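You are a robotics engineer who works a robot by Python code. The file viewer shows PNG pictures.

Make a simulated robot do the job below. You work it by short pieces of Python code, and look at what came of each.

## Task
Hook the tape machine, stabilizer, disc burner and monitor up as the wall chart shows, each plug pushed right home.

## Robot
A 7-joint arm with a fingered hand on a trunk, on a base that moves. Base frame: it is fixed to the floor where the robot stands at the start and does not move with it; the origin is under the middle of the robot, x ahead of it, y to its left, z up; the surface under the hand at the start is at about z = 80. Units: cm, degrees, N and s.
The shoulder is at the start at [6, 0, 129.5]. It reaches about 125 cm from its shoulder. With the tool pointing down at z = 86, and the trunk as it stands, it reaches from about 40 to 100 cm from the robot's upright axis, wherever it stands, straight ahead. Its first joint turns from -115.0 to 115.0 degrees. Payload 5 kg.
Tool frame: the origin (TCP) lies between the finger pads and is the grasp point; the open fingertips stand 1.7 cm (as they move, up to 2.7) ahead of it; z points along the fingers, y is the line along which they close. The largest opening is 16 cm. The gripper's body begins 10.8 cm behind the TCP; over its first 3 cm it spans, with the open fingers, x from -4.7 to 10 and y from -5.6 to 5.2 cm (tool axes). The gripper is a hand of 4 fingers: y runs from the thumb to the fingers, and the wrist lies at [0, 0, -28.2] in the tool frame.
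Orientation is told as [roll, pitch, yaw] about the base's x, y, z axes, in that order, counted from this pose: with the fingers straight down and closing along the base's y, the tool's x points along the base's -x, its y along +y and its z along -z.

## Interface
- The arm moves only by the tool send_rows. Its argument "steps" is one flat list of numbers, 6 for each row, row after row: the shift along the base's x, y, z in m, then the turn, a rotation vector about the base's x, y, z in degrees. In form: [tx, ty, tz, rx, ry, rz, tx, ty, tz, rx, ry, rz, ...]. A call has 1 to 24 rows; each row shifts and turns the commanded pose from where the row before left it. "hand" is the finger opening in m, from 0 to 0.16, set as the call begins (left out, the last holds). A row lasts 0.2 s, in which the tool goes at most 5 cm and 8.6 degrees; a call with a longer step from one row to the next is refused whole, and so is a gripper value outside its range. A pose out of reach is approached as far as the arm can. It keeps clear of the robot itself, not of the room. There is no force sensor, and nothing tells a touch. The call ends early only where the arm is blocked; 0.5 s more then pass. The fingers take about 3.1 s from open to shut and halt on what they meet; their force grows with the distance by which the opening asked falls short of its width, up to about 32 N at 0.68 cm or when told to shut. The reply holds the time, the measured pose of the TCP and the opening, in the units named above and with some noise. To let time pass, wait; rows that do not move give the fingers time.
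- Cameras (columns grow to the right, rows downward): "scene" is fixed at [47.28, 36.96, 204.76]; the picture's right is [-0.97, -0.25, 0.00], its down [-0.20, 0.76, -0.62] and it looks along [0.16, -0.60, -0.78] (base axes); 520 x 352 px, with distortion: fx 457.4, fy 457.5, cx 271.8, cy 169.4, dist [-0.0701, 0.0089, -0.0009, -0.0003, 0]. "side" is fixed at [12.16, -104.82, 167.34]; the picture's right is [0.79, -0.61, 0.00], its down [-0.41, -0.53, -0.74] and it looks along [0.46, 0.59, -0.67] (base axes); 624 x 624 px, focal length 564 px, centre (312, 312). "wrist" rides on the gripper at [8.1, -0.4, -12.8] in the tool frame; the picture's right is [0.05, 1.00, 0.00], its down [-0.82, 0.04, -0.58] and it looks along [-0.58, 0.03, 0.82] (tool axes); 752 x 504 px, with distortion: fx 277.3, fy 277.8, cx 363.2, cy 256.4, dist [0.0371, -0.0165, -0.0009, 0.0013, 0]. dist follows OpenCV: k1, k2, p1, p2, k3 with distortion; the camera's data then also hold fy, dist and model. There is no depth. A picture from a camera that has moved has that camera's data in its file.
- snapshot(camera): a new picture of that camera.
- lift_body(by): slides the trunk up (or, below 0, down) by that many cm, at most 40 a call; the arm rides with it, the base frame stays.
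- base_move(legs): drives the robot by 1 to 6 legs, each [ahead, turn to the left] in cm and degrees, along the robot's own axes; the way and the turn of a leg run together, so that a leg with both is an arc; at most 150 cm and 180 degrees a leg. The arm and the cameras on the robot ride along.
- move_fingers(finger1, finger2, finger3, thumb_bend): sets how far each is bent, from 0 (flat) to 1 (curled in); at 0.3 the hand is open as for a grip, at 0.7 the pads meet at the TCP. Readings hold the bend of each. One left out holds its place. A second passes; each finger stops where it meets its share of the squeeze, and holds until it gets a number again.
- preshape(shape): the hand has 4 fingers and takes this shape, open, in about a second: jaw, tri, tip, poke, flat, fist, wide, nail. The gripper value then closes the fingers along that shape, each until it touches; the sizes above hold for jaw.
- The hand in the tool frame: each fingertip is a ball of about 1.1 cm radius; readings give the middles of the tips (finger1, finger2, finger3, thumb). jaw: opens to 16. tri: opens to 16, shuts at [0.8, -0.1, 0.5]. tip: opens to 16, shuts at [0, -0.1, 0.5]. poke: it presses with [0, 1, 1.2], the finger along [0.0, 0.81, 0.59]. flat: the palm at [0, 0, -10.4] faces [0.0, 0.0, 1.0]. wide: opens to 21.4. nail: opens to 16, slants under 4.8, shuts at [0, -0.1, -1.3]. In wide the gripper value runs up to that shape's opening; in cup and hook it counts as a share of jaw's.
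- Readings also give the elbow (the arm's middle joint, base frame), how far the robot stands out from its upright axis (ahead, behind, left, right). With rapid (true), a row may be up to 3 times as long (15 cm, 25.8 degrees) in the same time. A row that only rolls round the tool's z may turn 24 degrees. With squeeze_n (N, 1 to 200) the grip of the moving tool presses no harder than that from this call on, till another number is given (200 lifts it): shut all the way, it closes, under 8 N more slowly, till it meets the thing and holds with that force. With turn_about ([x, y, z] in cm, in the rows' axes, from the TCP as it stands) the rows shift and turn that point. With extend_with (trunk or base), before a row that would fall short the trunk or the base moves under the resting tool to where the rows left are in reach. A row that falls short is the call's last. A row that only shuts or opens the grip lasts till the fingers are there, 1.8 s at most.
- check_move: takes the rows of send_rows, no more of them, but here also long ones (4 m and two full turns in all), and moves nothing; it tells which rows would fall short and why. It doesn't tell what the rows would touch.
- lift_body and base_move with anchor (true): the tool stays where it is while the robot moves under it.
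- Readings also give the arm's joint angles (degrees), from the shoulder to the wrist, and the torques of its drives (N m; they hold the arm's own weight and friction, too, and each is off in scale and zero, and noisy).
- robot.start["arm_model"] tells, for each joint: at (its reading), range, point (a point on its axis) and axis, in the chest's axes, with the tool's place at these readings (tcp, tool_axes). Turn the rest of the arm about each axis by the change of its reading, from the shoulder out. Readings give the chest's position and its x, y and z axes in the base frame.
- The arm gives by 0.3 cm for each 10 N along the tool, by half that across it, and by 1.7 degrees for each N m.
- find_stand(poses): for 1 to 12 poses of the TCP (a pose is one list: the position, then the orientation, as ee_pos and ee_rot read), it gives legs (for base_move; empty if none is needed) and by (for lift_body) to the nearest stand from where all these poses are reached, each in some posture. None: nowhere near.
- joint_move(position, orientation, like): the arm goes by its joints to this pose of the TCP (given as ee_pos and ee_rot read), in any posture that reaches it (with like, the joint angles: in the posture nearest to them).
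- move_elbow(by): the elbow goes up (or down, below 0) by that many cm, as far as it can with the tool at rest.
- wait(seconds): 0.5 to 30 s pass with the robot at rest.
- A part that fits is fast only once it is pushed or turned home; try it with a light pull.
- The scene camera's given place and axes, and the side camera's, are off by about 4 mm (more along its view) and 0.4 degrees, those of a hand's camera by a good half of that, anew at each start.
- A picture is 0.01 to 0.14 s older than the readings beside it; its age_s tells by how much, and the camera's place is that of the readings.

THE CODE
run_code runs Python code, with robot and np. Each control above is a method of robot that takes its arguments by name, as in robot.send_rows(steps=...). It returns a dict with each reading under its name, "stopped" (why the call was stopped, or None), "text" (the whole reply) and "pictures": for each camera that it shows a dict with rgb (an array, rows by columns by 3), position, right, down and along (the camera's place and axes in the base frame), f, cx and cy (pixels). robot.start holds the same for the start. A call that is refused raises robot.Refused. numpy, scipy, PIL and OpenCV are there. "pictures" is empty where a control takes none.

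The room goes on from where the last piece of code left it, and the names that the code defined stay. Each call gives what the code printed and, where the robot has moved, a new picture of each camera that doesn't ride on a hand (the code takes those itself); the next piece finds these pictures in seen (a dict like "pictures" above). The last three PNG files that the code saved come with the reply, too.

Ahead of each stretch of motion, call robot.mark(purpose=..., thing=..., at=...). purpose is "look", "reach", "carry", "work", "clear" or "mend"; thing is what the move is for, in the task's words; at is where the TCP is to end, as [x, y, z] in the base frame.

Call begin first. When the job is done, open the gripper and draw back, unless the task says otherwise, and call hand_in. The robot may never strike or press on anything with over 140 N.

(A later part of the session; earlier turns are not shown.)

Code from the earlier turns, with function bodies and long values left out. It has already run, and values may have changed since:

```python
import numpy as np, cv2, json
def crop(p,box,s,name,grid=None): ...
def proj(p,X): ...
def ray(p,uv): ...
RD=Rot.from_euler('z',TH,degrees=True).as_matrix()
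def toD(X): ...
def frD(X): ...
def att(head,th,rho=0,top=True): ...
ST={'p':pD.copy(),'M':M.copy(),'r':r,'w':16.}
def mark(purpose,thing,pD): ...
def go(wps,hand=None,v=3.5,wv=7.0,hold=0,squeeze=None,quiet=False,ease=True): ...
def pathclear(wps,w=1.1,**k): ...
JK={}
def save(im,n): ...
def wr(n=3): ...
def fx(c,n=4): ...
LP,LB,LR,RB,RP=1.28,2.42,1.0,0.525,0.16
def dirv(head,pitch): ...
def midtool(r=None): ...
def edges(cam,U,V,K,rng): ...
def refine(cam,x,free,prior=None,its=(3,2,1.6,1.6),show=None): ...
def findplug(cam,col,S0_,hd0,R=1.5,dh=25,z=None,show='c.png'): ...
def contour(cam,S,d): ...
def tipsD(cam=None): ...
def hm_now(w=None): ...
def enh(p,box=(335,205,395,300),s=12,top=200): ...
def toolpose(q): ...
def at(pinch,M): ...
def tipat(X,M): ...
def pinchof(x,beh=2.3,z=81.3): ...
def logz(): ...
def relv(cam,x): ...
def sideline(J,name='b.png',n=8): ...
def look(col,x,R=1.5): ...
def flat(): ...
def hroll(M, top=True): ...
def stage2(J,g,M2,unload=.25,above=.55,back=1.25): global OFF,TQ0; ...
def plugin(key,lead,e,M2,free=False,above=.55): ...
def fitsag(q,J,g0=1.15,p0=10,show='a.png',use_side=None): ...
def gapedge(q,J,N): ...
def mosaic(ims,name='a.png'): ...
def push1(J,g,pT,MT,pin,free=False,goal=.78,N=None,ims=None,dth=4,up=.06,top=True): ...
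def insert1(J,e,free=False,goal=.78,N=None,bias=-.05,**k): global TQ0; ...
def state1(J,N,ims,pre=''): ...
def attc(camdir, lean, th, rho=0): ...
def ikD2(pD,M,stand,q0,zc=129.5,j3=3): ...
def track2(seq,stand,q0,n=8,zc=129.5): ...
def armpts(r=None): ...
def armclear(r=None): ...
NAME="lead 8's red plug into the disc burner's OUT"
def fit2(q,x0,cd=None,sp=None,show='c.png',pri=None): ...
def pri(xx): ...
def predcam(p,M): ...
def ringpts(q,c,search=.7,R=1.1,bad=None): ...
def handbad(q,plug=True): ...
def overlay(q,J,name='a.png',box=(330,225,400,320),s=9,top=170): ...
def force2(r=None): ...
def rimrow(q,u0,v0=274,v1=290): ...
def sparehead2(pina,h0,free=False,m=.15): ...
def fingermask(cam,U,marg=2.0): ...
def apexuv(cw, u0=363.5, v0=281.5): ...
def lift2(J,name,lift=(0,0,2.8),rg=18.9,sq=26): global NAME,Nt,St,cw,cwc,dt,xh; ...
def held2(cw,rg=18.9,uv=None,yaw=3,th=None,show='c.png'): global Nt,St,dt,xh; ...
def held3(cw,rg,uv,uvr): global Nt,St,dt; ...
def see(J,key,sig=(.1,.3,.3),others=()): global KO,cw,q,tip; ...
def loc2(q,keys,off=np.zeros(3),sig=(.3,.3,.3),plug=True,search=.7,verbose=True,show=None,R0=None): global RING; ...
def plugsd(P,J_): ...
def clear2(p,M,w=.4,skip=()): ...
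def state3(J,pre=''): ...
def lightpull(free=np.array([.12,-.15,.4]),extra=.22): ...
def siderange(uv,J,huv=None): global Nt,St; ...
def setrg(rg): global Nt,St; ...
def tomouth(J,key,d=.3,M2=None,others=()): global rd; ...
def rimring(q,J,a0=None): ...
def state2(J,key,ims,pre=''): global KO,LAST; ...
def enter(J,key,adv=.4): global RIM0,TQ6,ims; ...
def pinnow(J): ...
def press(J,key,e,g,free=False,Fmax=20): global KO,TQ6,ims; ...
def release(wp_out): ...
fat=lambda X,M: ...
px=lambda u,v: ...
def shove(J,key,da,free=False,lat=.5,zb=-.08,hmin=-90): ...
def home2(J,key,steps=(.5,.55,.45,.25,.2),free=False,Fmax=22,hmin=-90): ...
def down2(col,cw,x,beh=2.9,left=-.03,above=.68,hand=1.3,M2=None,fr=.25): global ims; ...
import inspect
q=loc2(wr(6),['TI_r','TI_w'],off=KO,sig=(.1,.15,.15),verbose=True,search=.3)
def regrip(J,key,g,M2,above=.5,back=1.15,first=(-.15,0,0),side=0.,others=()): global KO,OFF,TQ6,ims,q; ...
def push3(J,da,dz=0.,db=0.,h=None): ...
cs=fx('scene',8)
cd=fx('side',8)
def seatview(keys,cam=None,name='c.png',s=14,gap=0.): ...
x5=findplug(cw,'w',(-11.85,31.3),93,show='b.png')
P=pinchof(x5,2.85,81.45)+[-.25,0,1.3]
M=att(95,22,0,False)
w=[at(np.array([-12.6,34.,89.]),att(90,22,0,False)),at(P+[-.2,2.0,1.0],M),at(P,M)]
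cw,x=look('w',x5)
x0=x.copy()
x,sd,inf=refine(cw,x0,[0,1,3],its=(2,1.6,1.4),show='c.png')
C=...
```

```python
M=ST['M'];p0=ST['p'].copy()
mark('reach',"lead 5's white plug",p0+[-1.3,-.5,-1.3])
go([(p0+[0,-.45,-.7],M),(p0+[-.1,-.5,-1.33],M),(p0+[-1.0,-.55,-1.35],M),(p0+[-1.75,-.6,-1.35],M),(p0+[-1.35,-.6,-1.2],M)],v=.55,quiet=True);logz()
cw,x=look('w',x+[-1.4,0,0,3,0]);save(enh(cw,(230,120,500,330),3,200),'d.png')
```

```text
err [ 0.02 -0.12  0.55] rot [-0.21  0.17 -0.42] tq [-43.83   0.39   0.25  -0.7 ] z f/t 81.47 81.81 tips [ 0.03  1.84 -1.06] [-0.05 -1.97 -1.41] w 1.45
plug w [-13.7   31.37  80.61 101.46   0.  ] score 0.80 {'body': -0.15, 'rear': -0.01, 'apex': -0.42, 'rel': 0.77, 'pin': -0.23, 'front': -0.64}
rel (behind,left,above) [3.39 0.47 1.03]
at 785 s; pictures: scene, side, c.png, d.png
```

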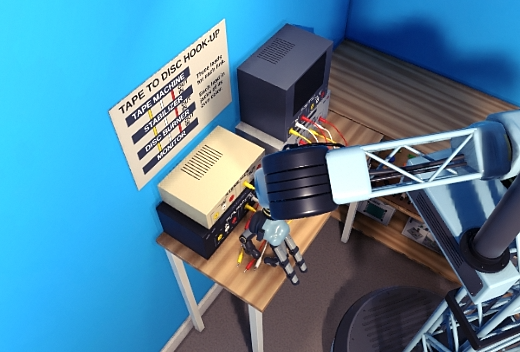

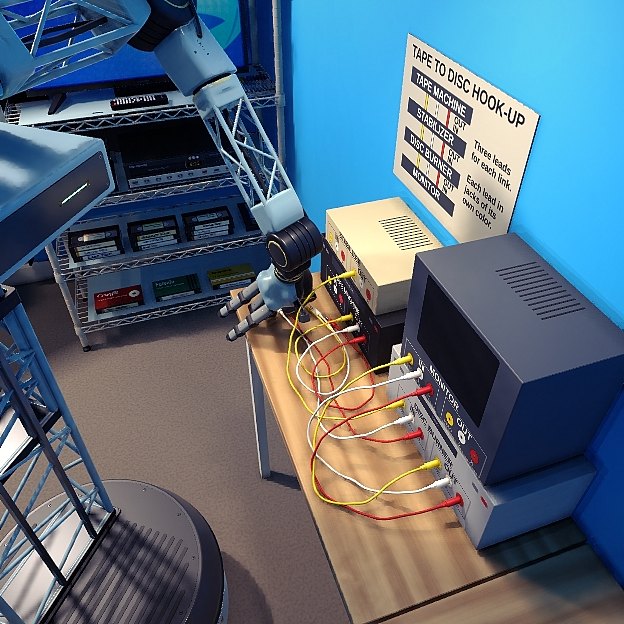

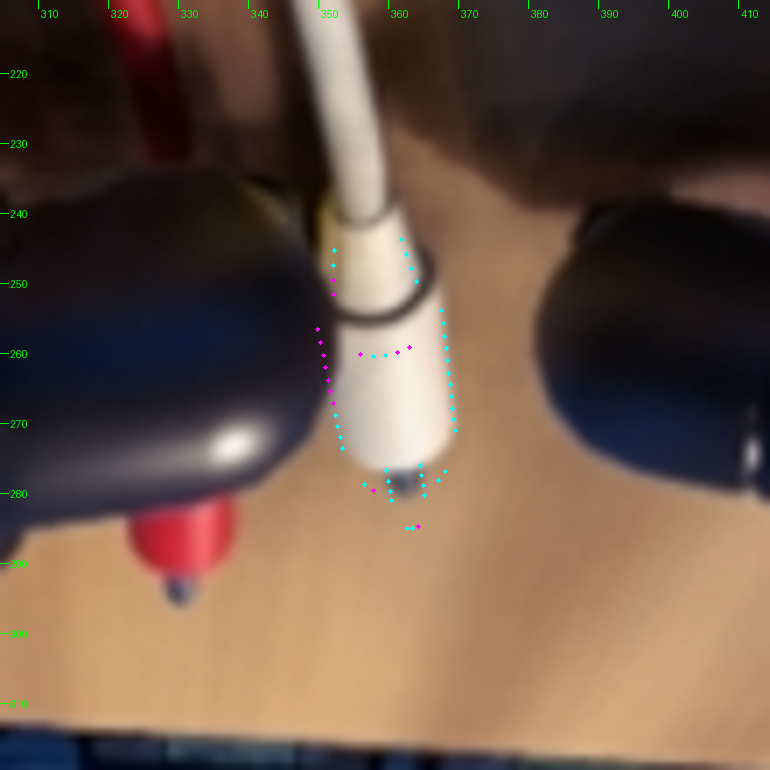

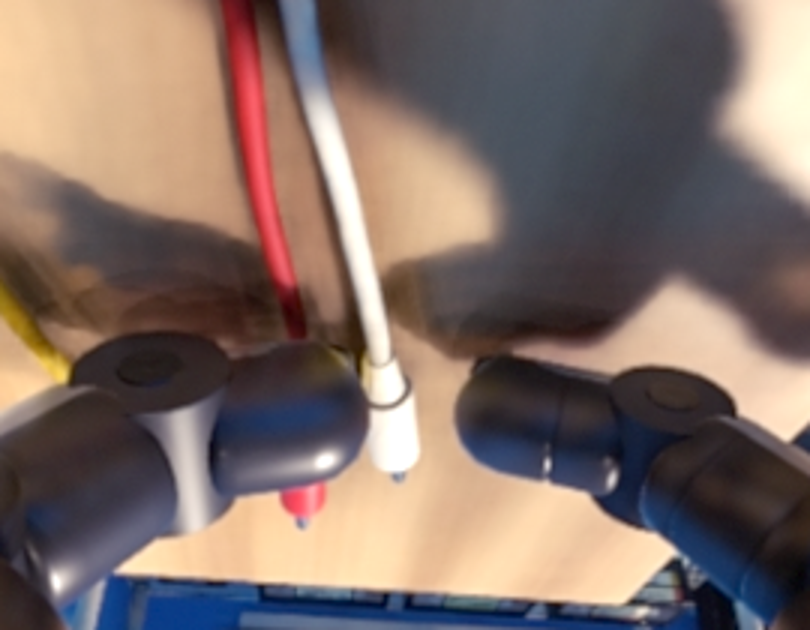

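```python
x0=x.copy();x0[:3]-=dirv(x[3],0)*.55
x,sd,inf=refine(cw,x0,[0,1,3],its=(2,1.6,1.4));print(x,inf,relv(cw,x),tipsD(cw)[[1,3]])
M=ST['M'];p0=ST['p'].copy();m=midtool();P0=p0+M@m
M2=att(104,22,0,False);tc=lambda d,M_:(P0+d-M_@m,M_)
Mh=att(99,22,0,False)
mark('reach',"lead 5's white plug",p0+[-1.3,.3,0])
go([tc([.1,.3,.2],M),tc([-.3,.55,.17],M),tc([-1.0,.45,.17],Mh),tc([-1.75,.3,.17],M2),tc([-1.35,.25,.2],M2)],v=.5,wv=3,quiet=True);logz()
cw=wr(3);save(enh(cw,(230,120,500,330),3,200),'d.png')
def look2(cw,col,x0):
    x=findplug(cw,col,x0[:2],x0[3],R=1.2,show=None);best=None
    for s in (0,-.3,-.6,.3):
        y=x.copy();y[:3]+=dirv(x[3],0)*s;y,sd,inf=refine(cw,y,[0,1,3],its=(2,1.6,1.4))
        U,V,K=contour(cw,y[:3],dirv(y[3],0));off,g=edges(cw,U,V,K,1.2);mk=~fingermask(cw,U)
        sc=(np.minimum(g,40)*mk*np.array([{'pin':.3,'body':.3,'rel':.2,'apex':1,'front':1.5,'rear':1.5}[k] for k in K])*np.exp(-off**2/2)).sum()
        print('  ',y,round(sc))
        if best is None or sc>best[0]: best=(sc,y)
    x,sd,inf=refine(cw,best[1],[0,1,3],its=(1.4,),show='c.png');print(x,inf,'rel',np.round(relv(cw,x),2));return x
x=look2(cw,'w',x+[-1.5,-.3,0,6,0])
```

```text
[-13.59  30.88  80.61 101.8    0.  ] {'body': 0.01, 'rear': 0.08, 'apex': -0.78, 'rel': 0.15, 'pin': 0.21, 'front': 0.61} (np.float64(2.8808593446267183), np.float64(0.49132774250744765), np.float64(1.0334401710295396)) [[-15.39  27.83  81.47]
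 [-11.58  28.08  81.82]]
err [-0.07 -0.06  0.51] rot [ 0.05  0.2  -0.02] tq [-44.24   0.58   0.13  -0.83] z f/t 81.63 81.97 tips [ 0.03  1.84 -1.06] [-0.05 -1.97 -1.41] w 1.45
plug w [-15.13  31.09  80.61 104.51   0.  ] score 0.73 {'body': 0.2, 'rear': -0.1, 'apex': -0.43, 'rel': -0.09, 'pin': 0.06, 'front': 0.83}
   [-15.13  31.08  80.61 104.65   0.  ] 701
   [-15.04  31.1   80.61 101.87   0.  ] 599
   [-14.91  30.49  80.61 101.15   0.  ] 300
   [-15.13  31.09  80.61 104.52   0.  ] 700
[-15.13  31.08  80.61 104.62   0.  ] {'body': 0.18, 'rear': -0.09, 'apex': -0.45, 'rel': -0.06, 'pin': 0.12, 'front': 0.73} rel [2.74 0.39 1.28]
at 787 s; pictures: scene, side, d.png, c.png
```

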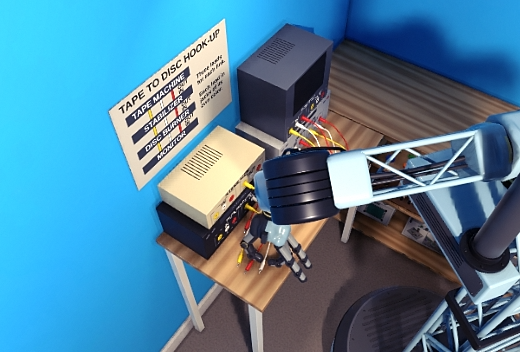

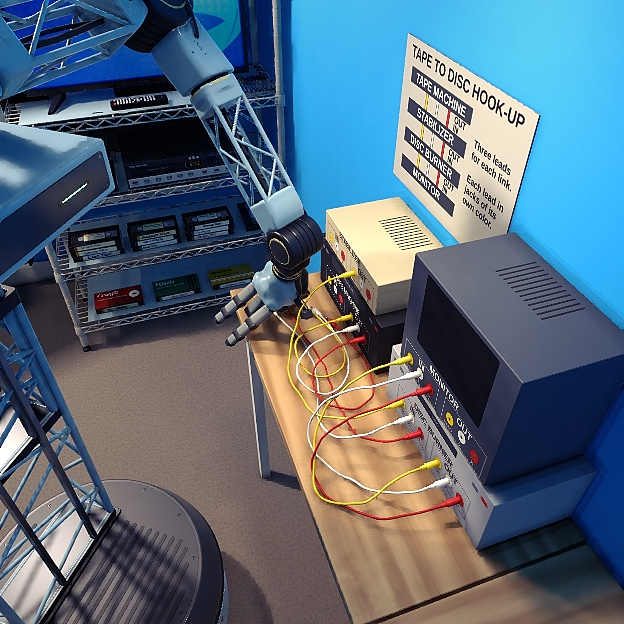

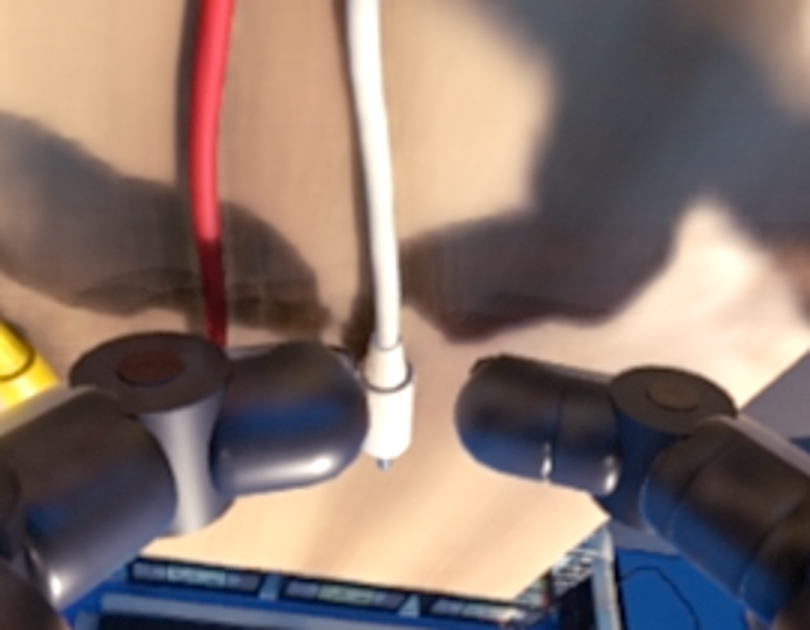

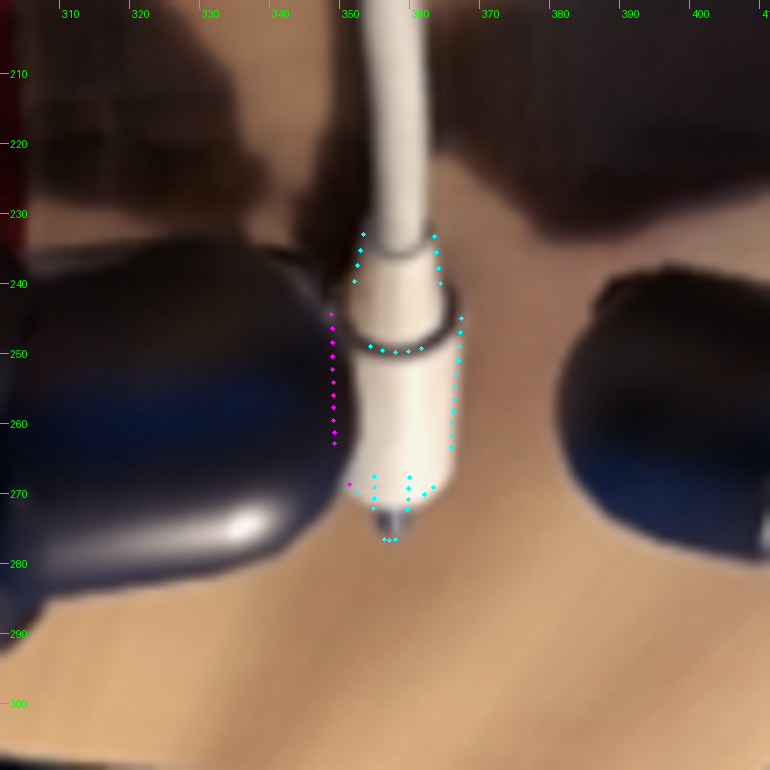

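```python
cw,x,ok=down2('w',cw,x,beh=2.92,above=.66,hand=1.4,M2=att(104.5,22,0,False));print(ok)
```

```text
err [ 0.05 -0.1   0.62] rot [ 0.05  0.2  -0.12] tq [-42.34   1.91   0.17  -0.3 ] z f/t 81.29 81.46 tips [ 0.    1.79 -1.23] [-0.05 -1.97 -1.41] w 1.46
[-15.08  30.86  80.61 105.16   0.  ] {'body': 0.18, 'rear': 0.04, 'apex': -0.89, 'rel': -0.17, 'pin': 0.17, 'front': 0.58} rel [ 2.73 -0.06  0.69] rim px [365.59 260.54]
True
at 788 s; pictures: scene, side, c.png, d.png
```

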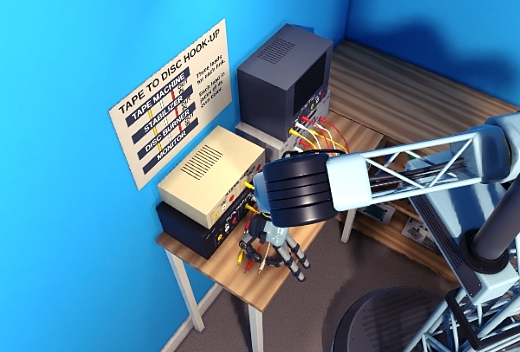

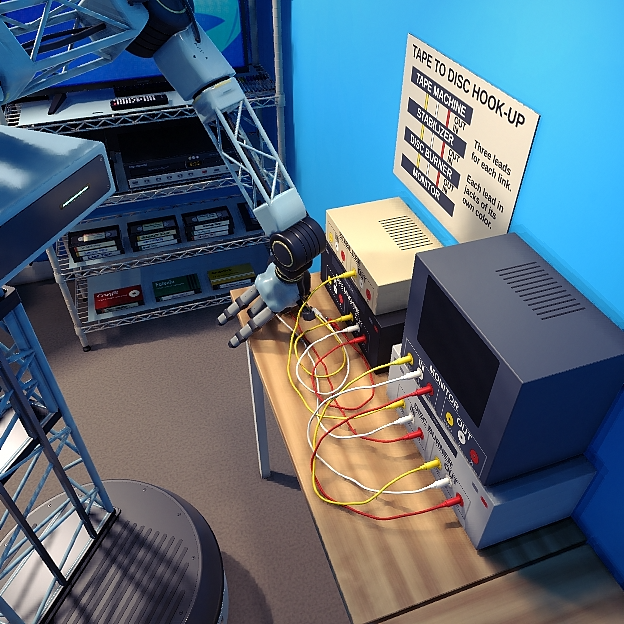

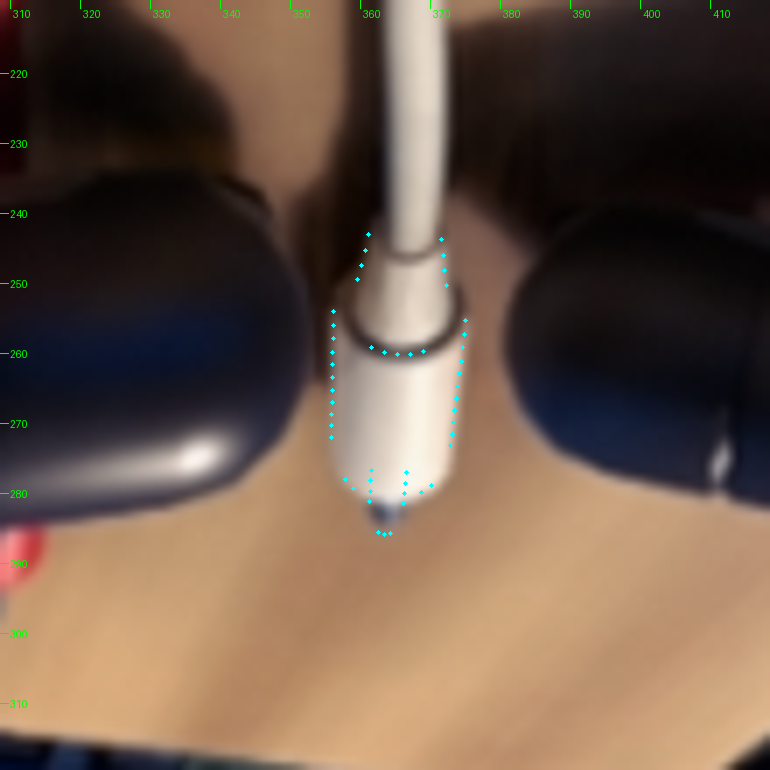

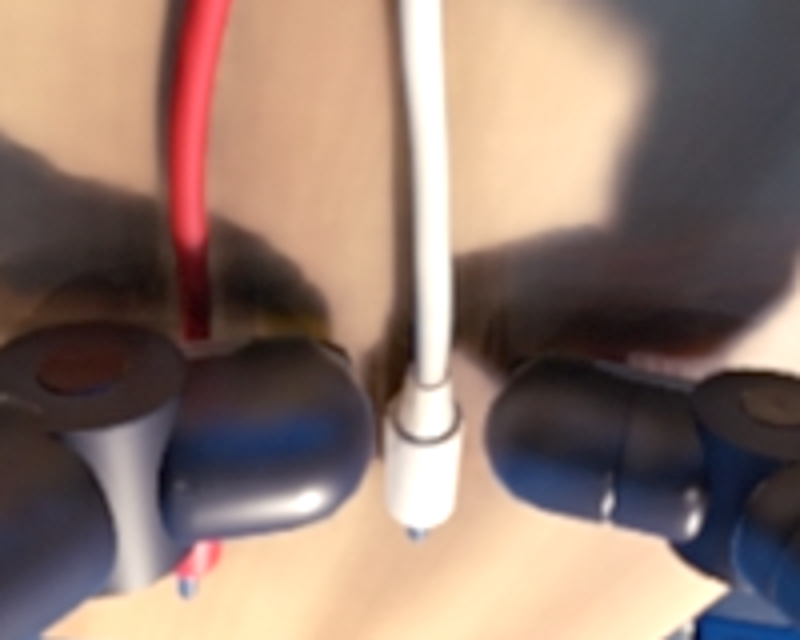

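```python
J=JK['SO_w'];lift2(J,"lead 5's white plug into the stabilizer's OUT jack",(-1.2,.2,2.6),19.0)
```

```text
err [ 0.03 -0.11  0.6 ] rot [-0.02  0.09 -0.05] tq [-41.48   1.38   0.04  -0.61] z f/t 81.18 81.37 tips [ 0.07  1.19 -1.17] [ 0.   -1.57 -1.35] w 0.51
bend [0.05, 0.74, 0.02, 0.6]
err [ 0.06 -0.21  0.4 ] rot [ 0.03  0.29 -0.08] tq [-43.53   0.98   0.18  -0.77] z f/t 83.54 83.78 tips [-0.05  1.12 -1.07] [ 0.01 -1.51 -1.37] w 12.55
pin centre [363.1 278.7] contrast 72
held [-16.29  31.29  82.75 106.76  -7.44] sd [0.01 0.03 0.02 0.47 0.91] {'apex': -0.28, 'rel': 0.0, 'pin': -0.82, 'front': 0.08} 
 St [-2.47 -0.05  0.8 ] dt [-0.87  0.04  0.49] behind 3.13 above 0.55 theq 29.6 yaw 2.4
tip range 19.01 [[363.04 279.48]]
at 793 s; pictures: scene, side, d.png, c.png
```

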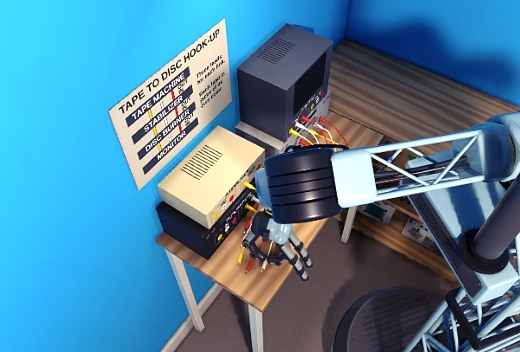

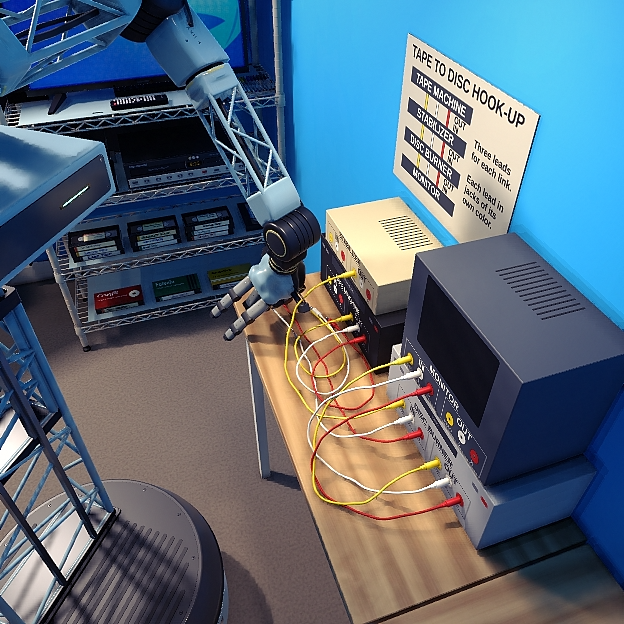

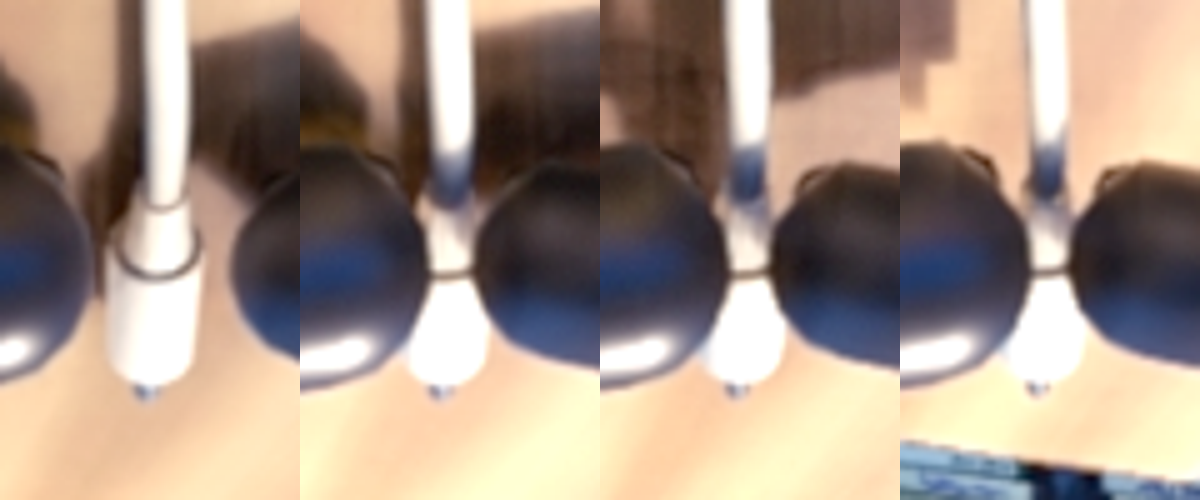

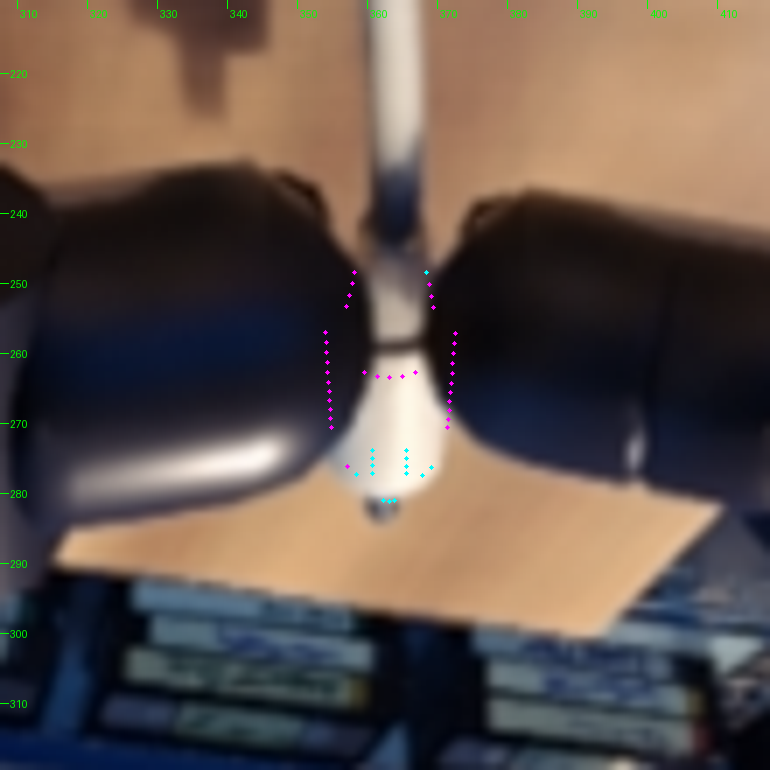

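```python
held3(cw,19.0,(362.1,281.9),(364.1,241))
OFF=np.array([-.25,-.15,.3])
Mg=att(3,22,6,False)
w=[at(np.array([-22,28.5,86.]),att(98,22,1,False)),at(np.array([-27,22,89.5]),att(70,22,3,False)),at(np.array([-23,14.5,97.]),att(28,22,5,False)),at(np.array([-14,13.2,98.6]),att(6,22,6,False)),tipat(J+[-3.2,0,.25],Mg)]
print(pathclear(w,w=.4,v=2,wv=5))
mark('carry',NAME,w[-1][0]);go(w[:3],v=2,wv=5,quiet=True,ease=True);logz();armclear()
cw=wr(3);cd=fx('side',4)
save(enh(cw,(335,215,395,300),8,190),'a.png');save(enh(cd,(225,235,420,470),4,240),'b.png')
```

```text
tip range 19.00 [[362.05 283.01]]
behind 3.12 above 0.94 side 0.05 theq 21.8 yaw 1.2
(28, [('thumb/table', 2.2), ('f2/table', 2.2), ('f2/SO_y', 3.5), ('f3/stab', 4.3), ('f1/table', 4.5), ('thumb/SO_y', 5.0)])
err [-0.01 -0.2   0.53] rot [ 0.38  0.09 -0.12] tq [-35.69   4.14   0.32  -0.89] z f/t 97.2 97.21 tips [-0.05  1.12 -1.07] [ 0.01 -1.51 -1.37] w 12.76
elbow [-27.85  32.51 161.19] wrist [-30.71   7.78 122.1 ] j6 pt [-30.63   7.7  122.16] j5 pt [-26.06  25.16 147.77] {'mon': 26.0, 'stab': 26.1, 'wall': 44.1}
at 797 s; pictures: scene, side, a.png, b.png
```

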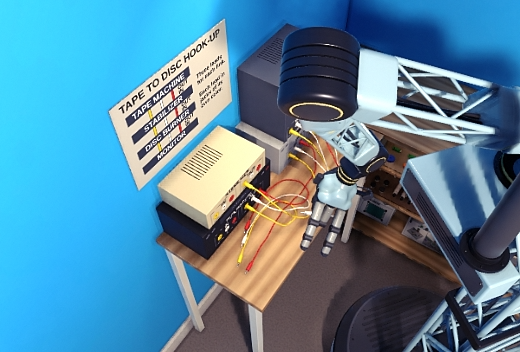

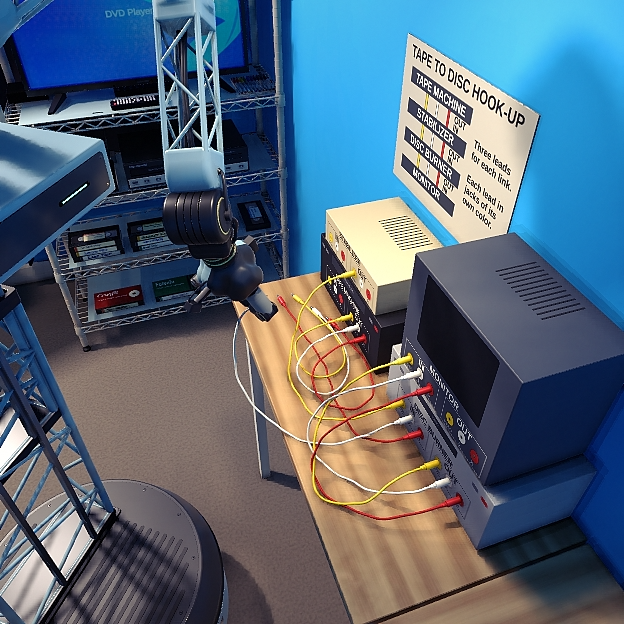

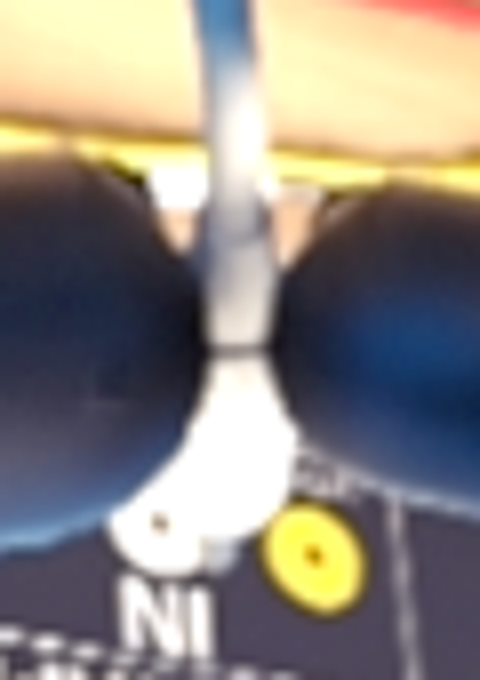

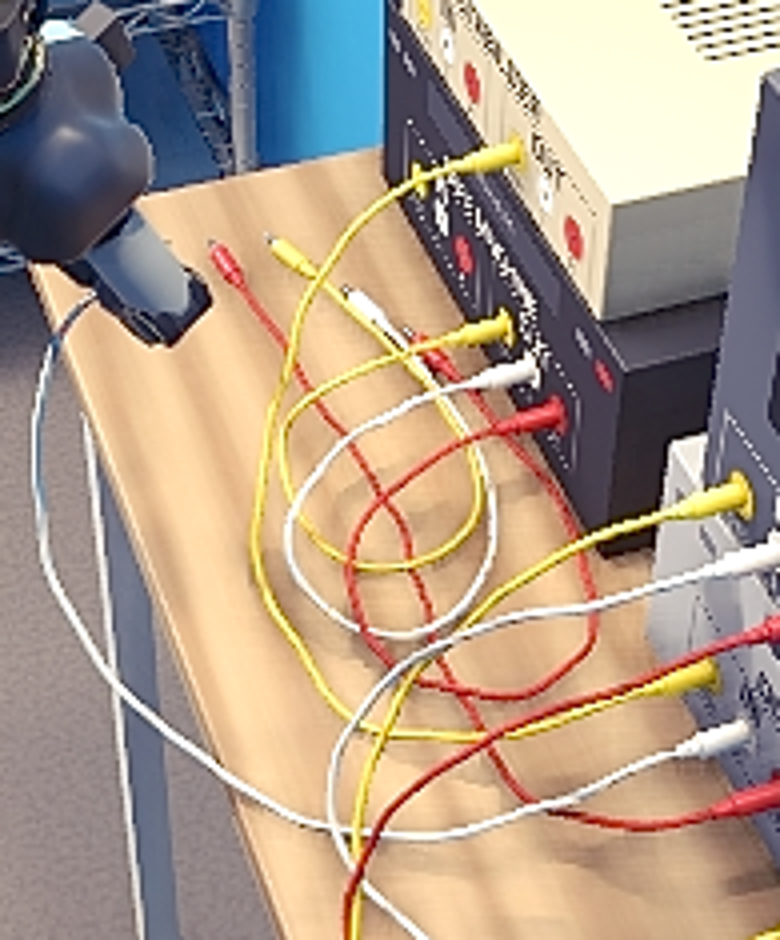

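```python
go(w[3:],v=1.8,wv=5,quiet=True);logz()
KO=np.array([-.3,-.1,-.2])
see(J,'SO_w',sig=(.3,.3,.3),others=('SO_r','TI_r','TI_w','SI_r'))
save(enh(cw,(335,215,395,300),10,230),'c.png')
```

```text
err [ 0.1  -0.13  0.53] rot [-0.15 -0.23 -0.13] tq [-40.59  -0.95   0.64  -0.78] z f/t 98.07 98.05 tips [-0.05  1.12 -1.07] [ 0.01 -1.51 -1.37] w 12.76
rings [('SO_w', 57, 1.018, 71), ('SO_r', 45, 1.096, 163), ('TI_r', 72, 1.078, 143), ('TI_w', 72, 1.084, 315)] off [-0.35 -0.09 -0.18] rms 0.28
to hole [ 3.1   0.04 -0.37]
side px per cm z [ 0.3  -3.93]
at 800 s; pictures: scene, side, a.png, b.png, c.png
```

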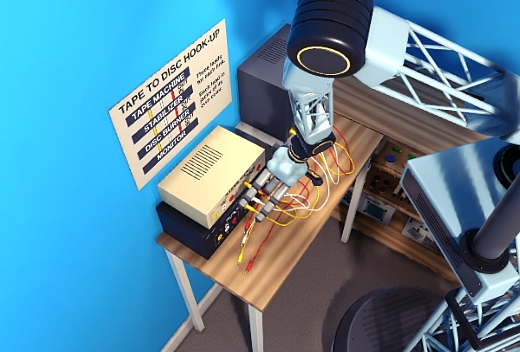

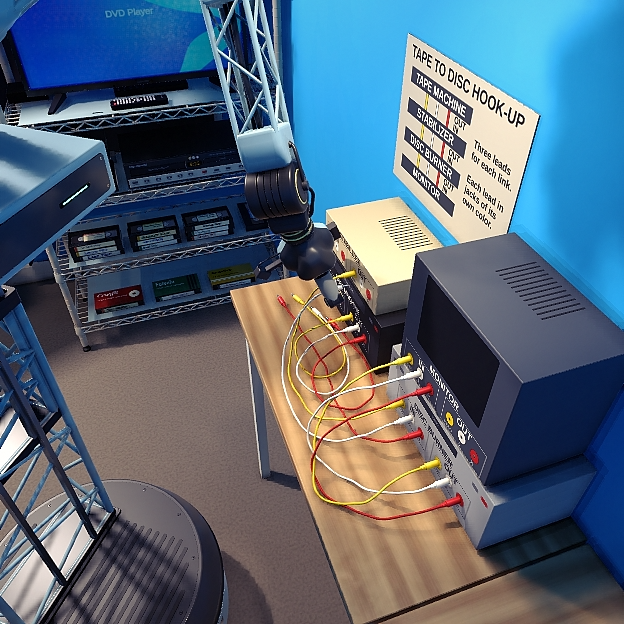

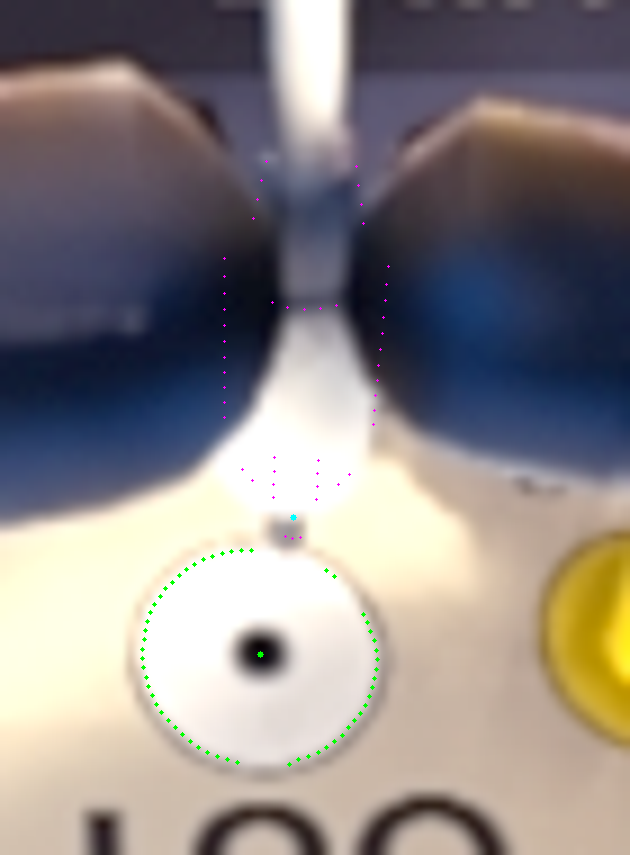

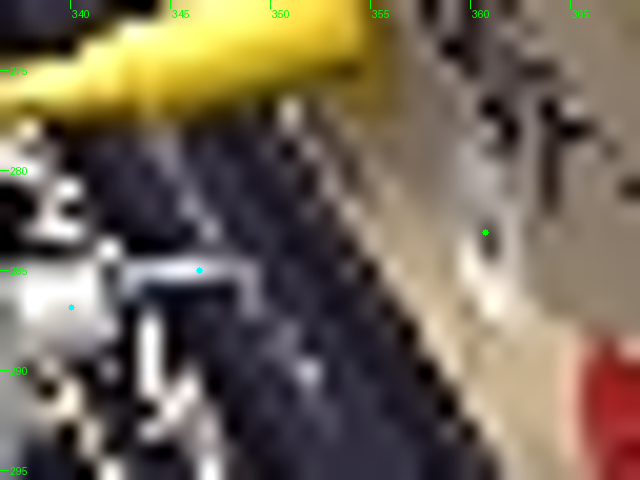

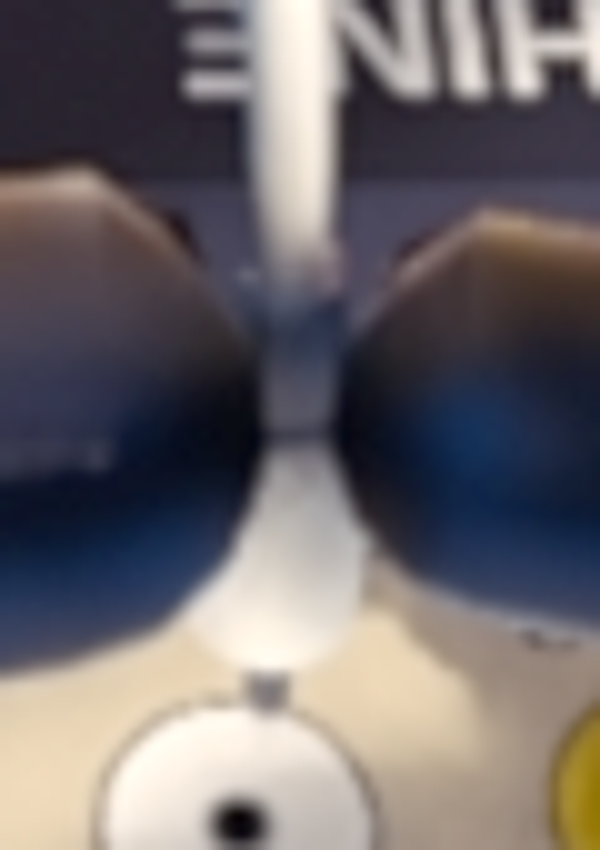

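```python
cd0=cd;cd1=fx('side',16)
def diffview(c1,c0,box,name,s=24):
    d=np.abs(c1['rgb'].astype(float)-c0['rgb'].astype(float)).mean(2);p=dict(c1);p['rgb']=np.repeat(np.clip(d*2.5,0,255)[...,None],3,2).astype(np.uint8)
    a=np.array(crop(p,box,s,name,5));b=np.array(crop(c1,box,s,name,5));save(np.vstack([a,b]),name)
diffview(cd1,cd0,(334,278,366,294),'b.png')
held3(cw,19.0,(361.3,283.2),(364.1,242.3))
for uv in [(347.5,285.2),(348.2,285.1)]: siderange(uv,J,huv=(360.9,283.5))
```

```text
tip range 19.00 [[361.22 284.31]]
behind 3.16 above 0.88 side 0.05 theq 21.5 yaw 0.6
range 19.15 miss 0.11 px
range 19.32 miss 0.30 px
at 800 s; pictures: b.png
```

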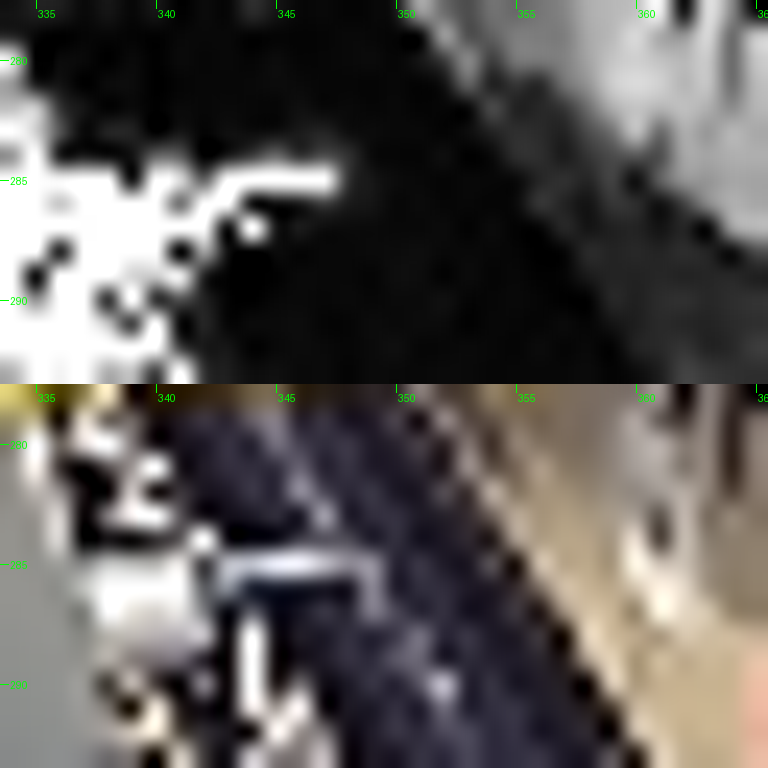

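```python
held3(cw,19.1,(361.3,283.2),(364.1,242.3))
tomouth(J,'SO_w',M2=att(1.5,21,6,False),d=.35,others=('TI_r','TI_w'));print(clear2(*toolpose(q),skip=()))
```

```text
tip range 19.10 [[361.22 284.31]]
behind 3.24 above 0.95 side 0.05 theq 21.3 yaw 0.5
rings [('SO_w', 39, 1.012, 57), ('TI_r', 55, 1.077, 108), ('TI_w', 72, 1.08, 321)] off [-0.34 -0.16 -0.08] rms 0.36
to hole [ 0.33  0.1  -0.09]
side px per cm z [ 0.3  -3.93]
[('f3/stab', 1.42), ('f2/SO_y', 1.52), ('thumb/stab', 3.76), ('f2/stab', 3.84)]
at 801 s; pictures: scene, side, a.png, b.png
```

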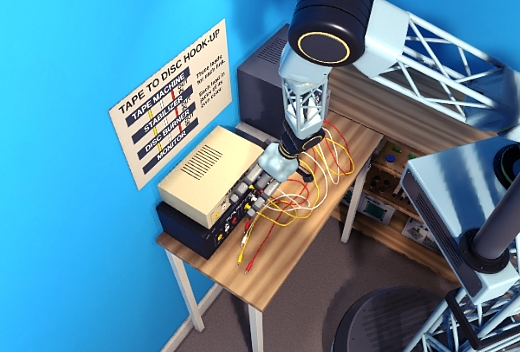

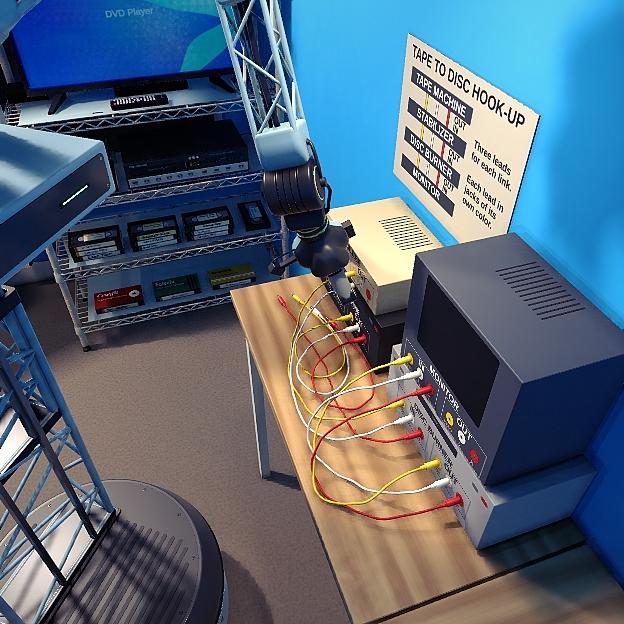

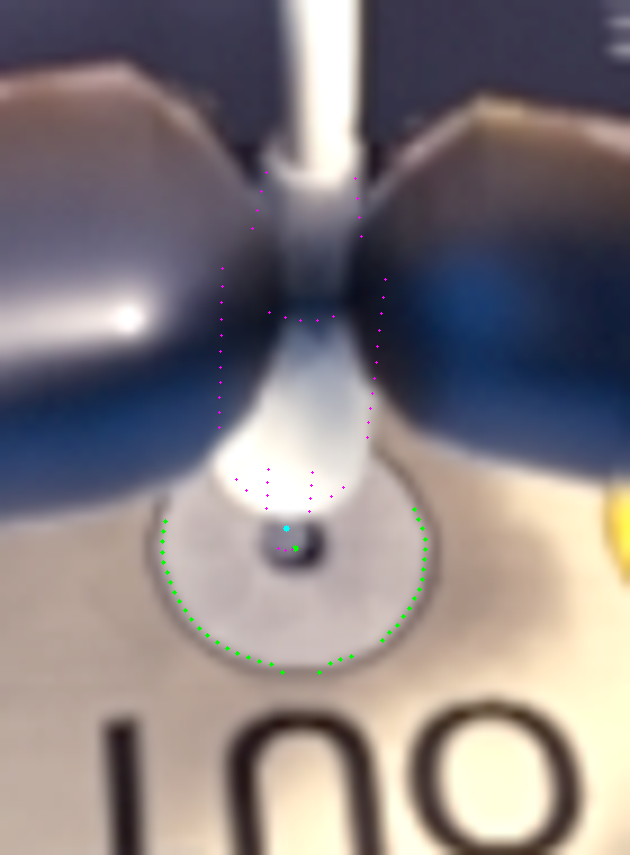

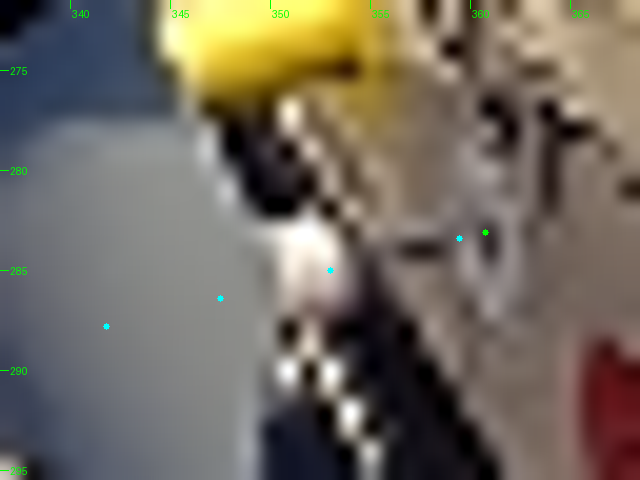

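```python
r=enter(J,'SO_w',adv=.45)
```

```text
e [ 0.49  0.11 -0.09] rim 282.00851548274346
in F [ 4.   1.3 -0.3] t7 0.04 pinch [-4.1  -0.26  1.11] nail [-0.1   0.17] sep 2.63 slip 3.1px gap vis 1.59 kin 0.87 (99 47) [29]
at 803 s; pictures: scene, side, a.png
```

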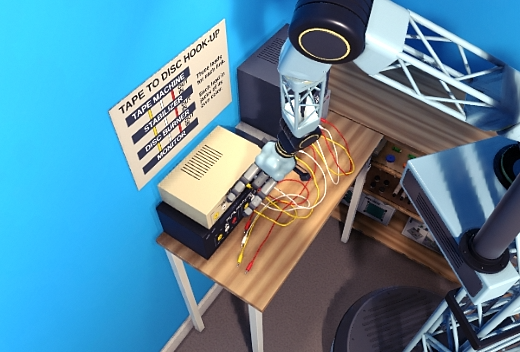

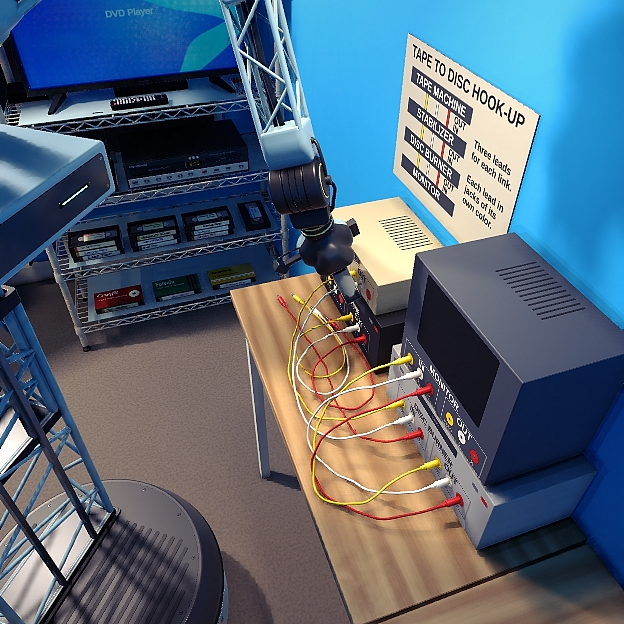

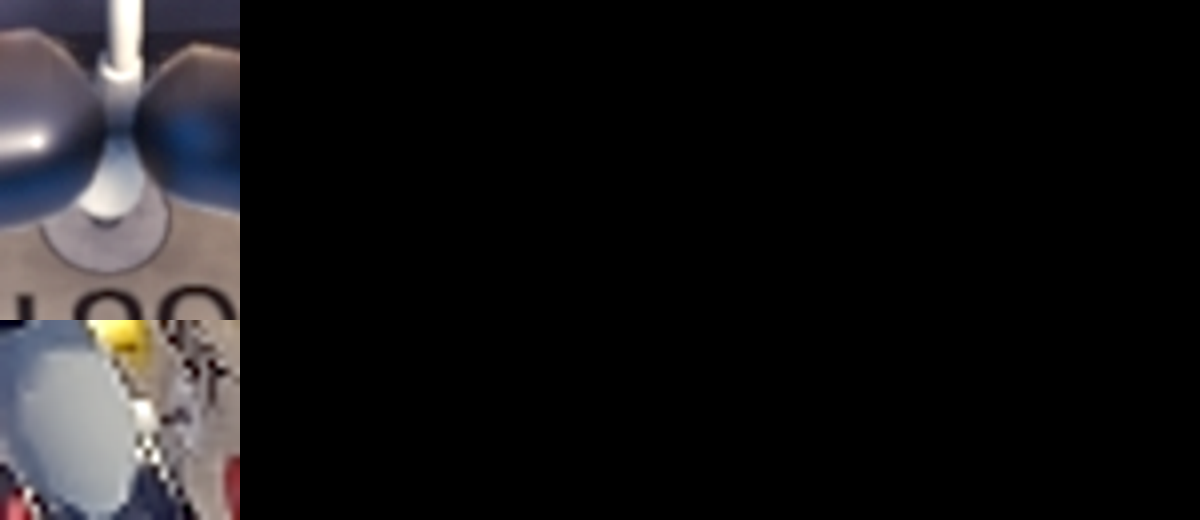

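```python
def detail(J,key,g,name='a.png',others=('TI_r','TI_w'),box=(330,225,400,305)):
    global q,KO
    q=loc2(wr(6),[key,*others],off=KO,sig=(.03,.15,.15),verbose=True,search=.3)
    pT,MT=toolpose(q);print('pinch',pT+MT@midtool()-J,hroll(MT,False))
    im=enh(q,box,10,190).copy()
    for s,r,c in ((0,0,(0,255,0)),(g,RB,(0,255,255)),(g+LB,RB,(255,0,255)),(g+LB+LR,.32,(255,0,0)),(0,1.07,(0,255,0))):
        for t in np.linspace(0,2*np.pi,40):
            u=proj(q,frD(J+[-s,r*np.cos(t),r*np.sin(t)]))[0];cv2.circle(im,tuple(np.round((u-box[:2]+.5)*10).astype(int)),1,c,-1)
    save(im,name);sideline(J,'b.png',10)
detail(J,'SO_w',1.0)
```

```text
rings [('SO_w', 29, 0.996, 50), ('TI_r', 52, 1.086, 100), ('TI_w', 72, 1.084, 315)] off [-0.3  -0.04 -0.16] rms 0.36
pinch [-4.05 -0.26  1.06] [ 1.28 21.12  6.48]
at 803 s; pictures: a.png, b.png
```

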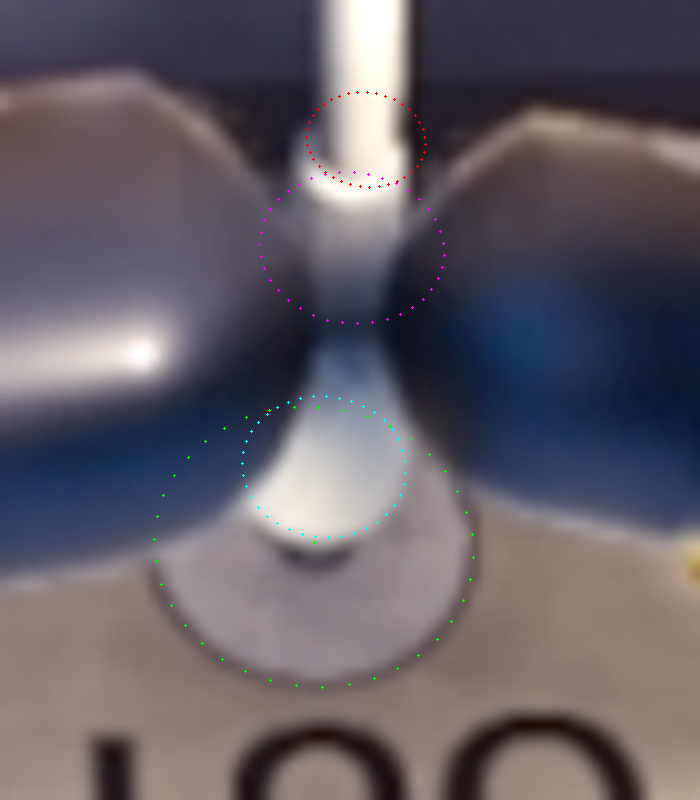

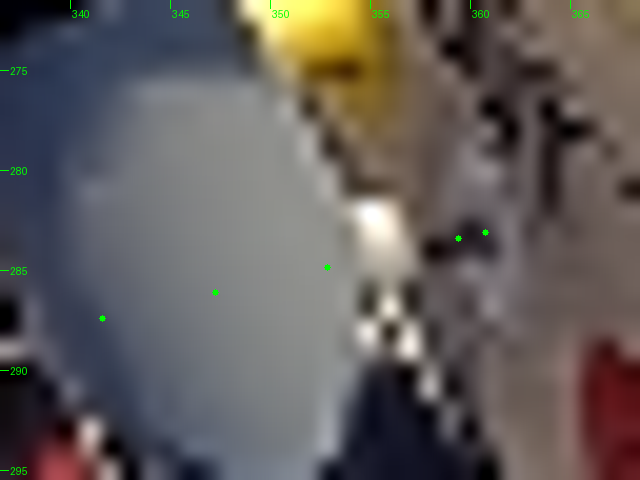

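```python
src=inspect.getsource(rimring).replace('max(a+10,uh[1]+20)','max(a+10,uh[1]+16.3)');exec(src)
KO=q['off'].copy();ims=[];r=state2(J,'SO_w',ims,'now');RIM0=rimring(LAST[0],J)[0]
r=shove(J,'SO_w',.5,zb=0.)
```

```text
now F [ 4.   1.3 -0.3] t7 0.04 pinch [-4.05 -0.25  1.08] nail [-0.09  0.15] sep 2.63 slip 3.1px gap vis 0.78 kin 0.82 (97 33) [29]
push 0.50 h3.8 F [ 6.7  1.5 -0.8] t7 -0.04 pinch [-3.73 -0.31  1.07] nail [-0.15  0.13] sep 2.63 slip -0.2px gap vis 0.47 kin 0.51 (76 31) [19]
at 804 s; pictures: scene, side, a.png
```

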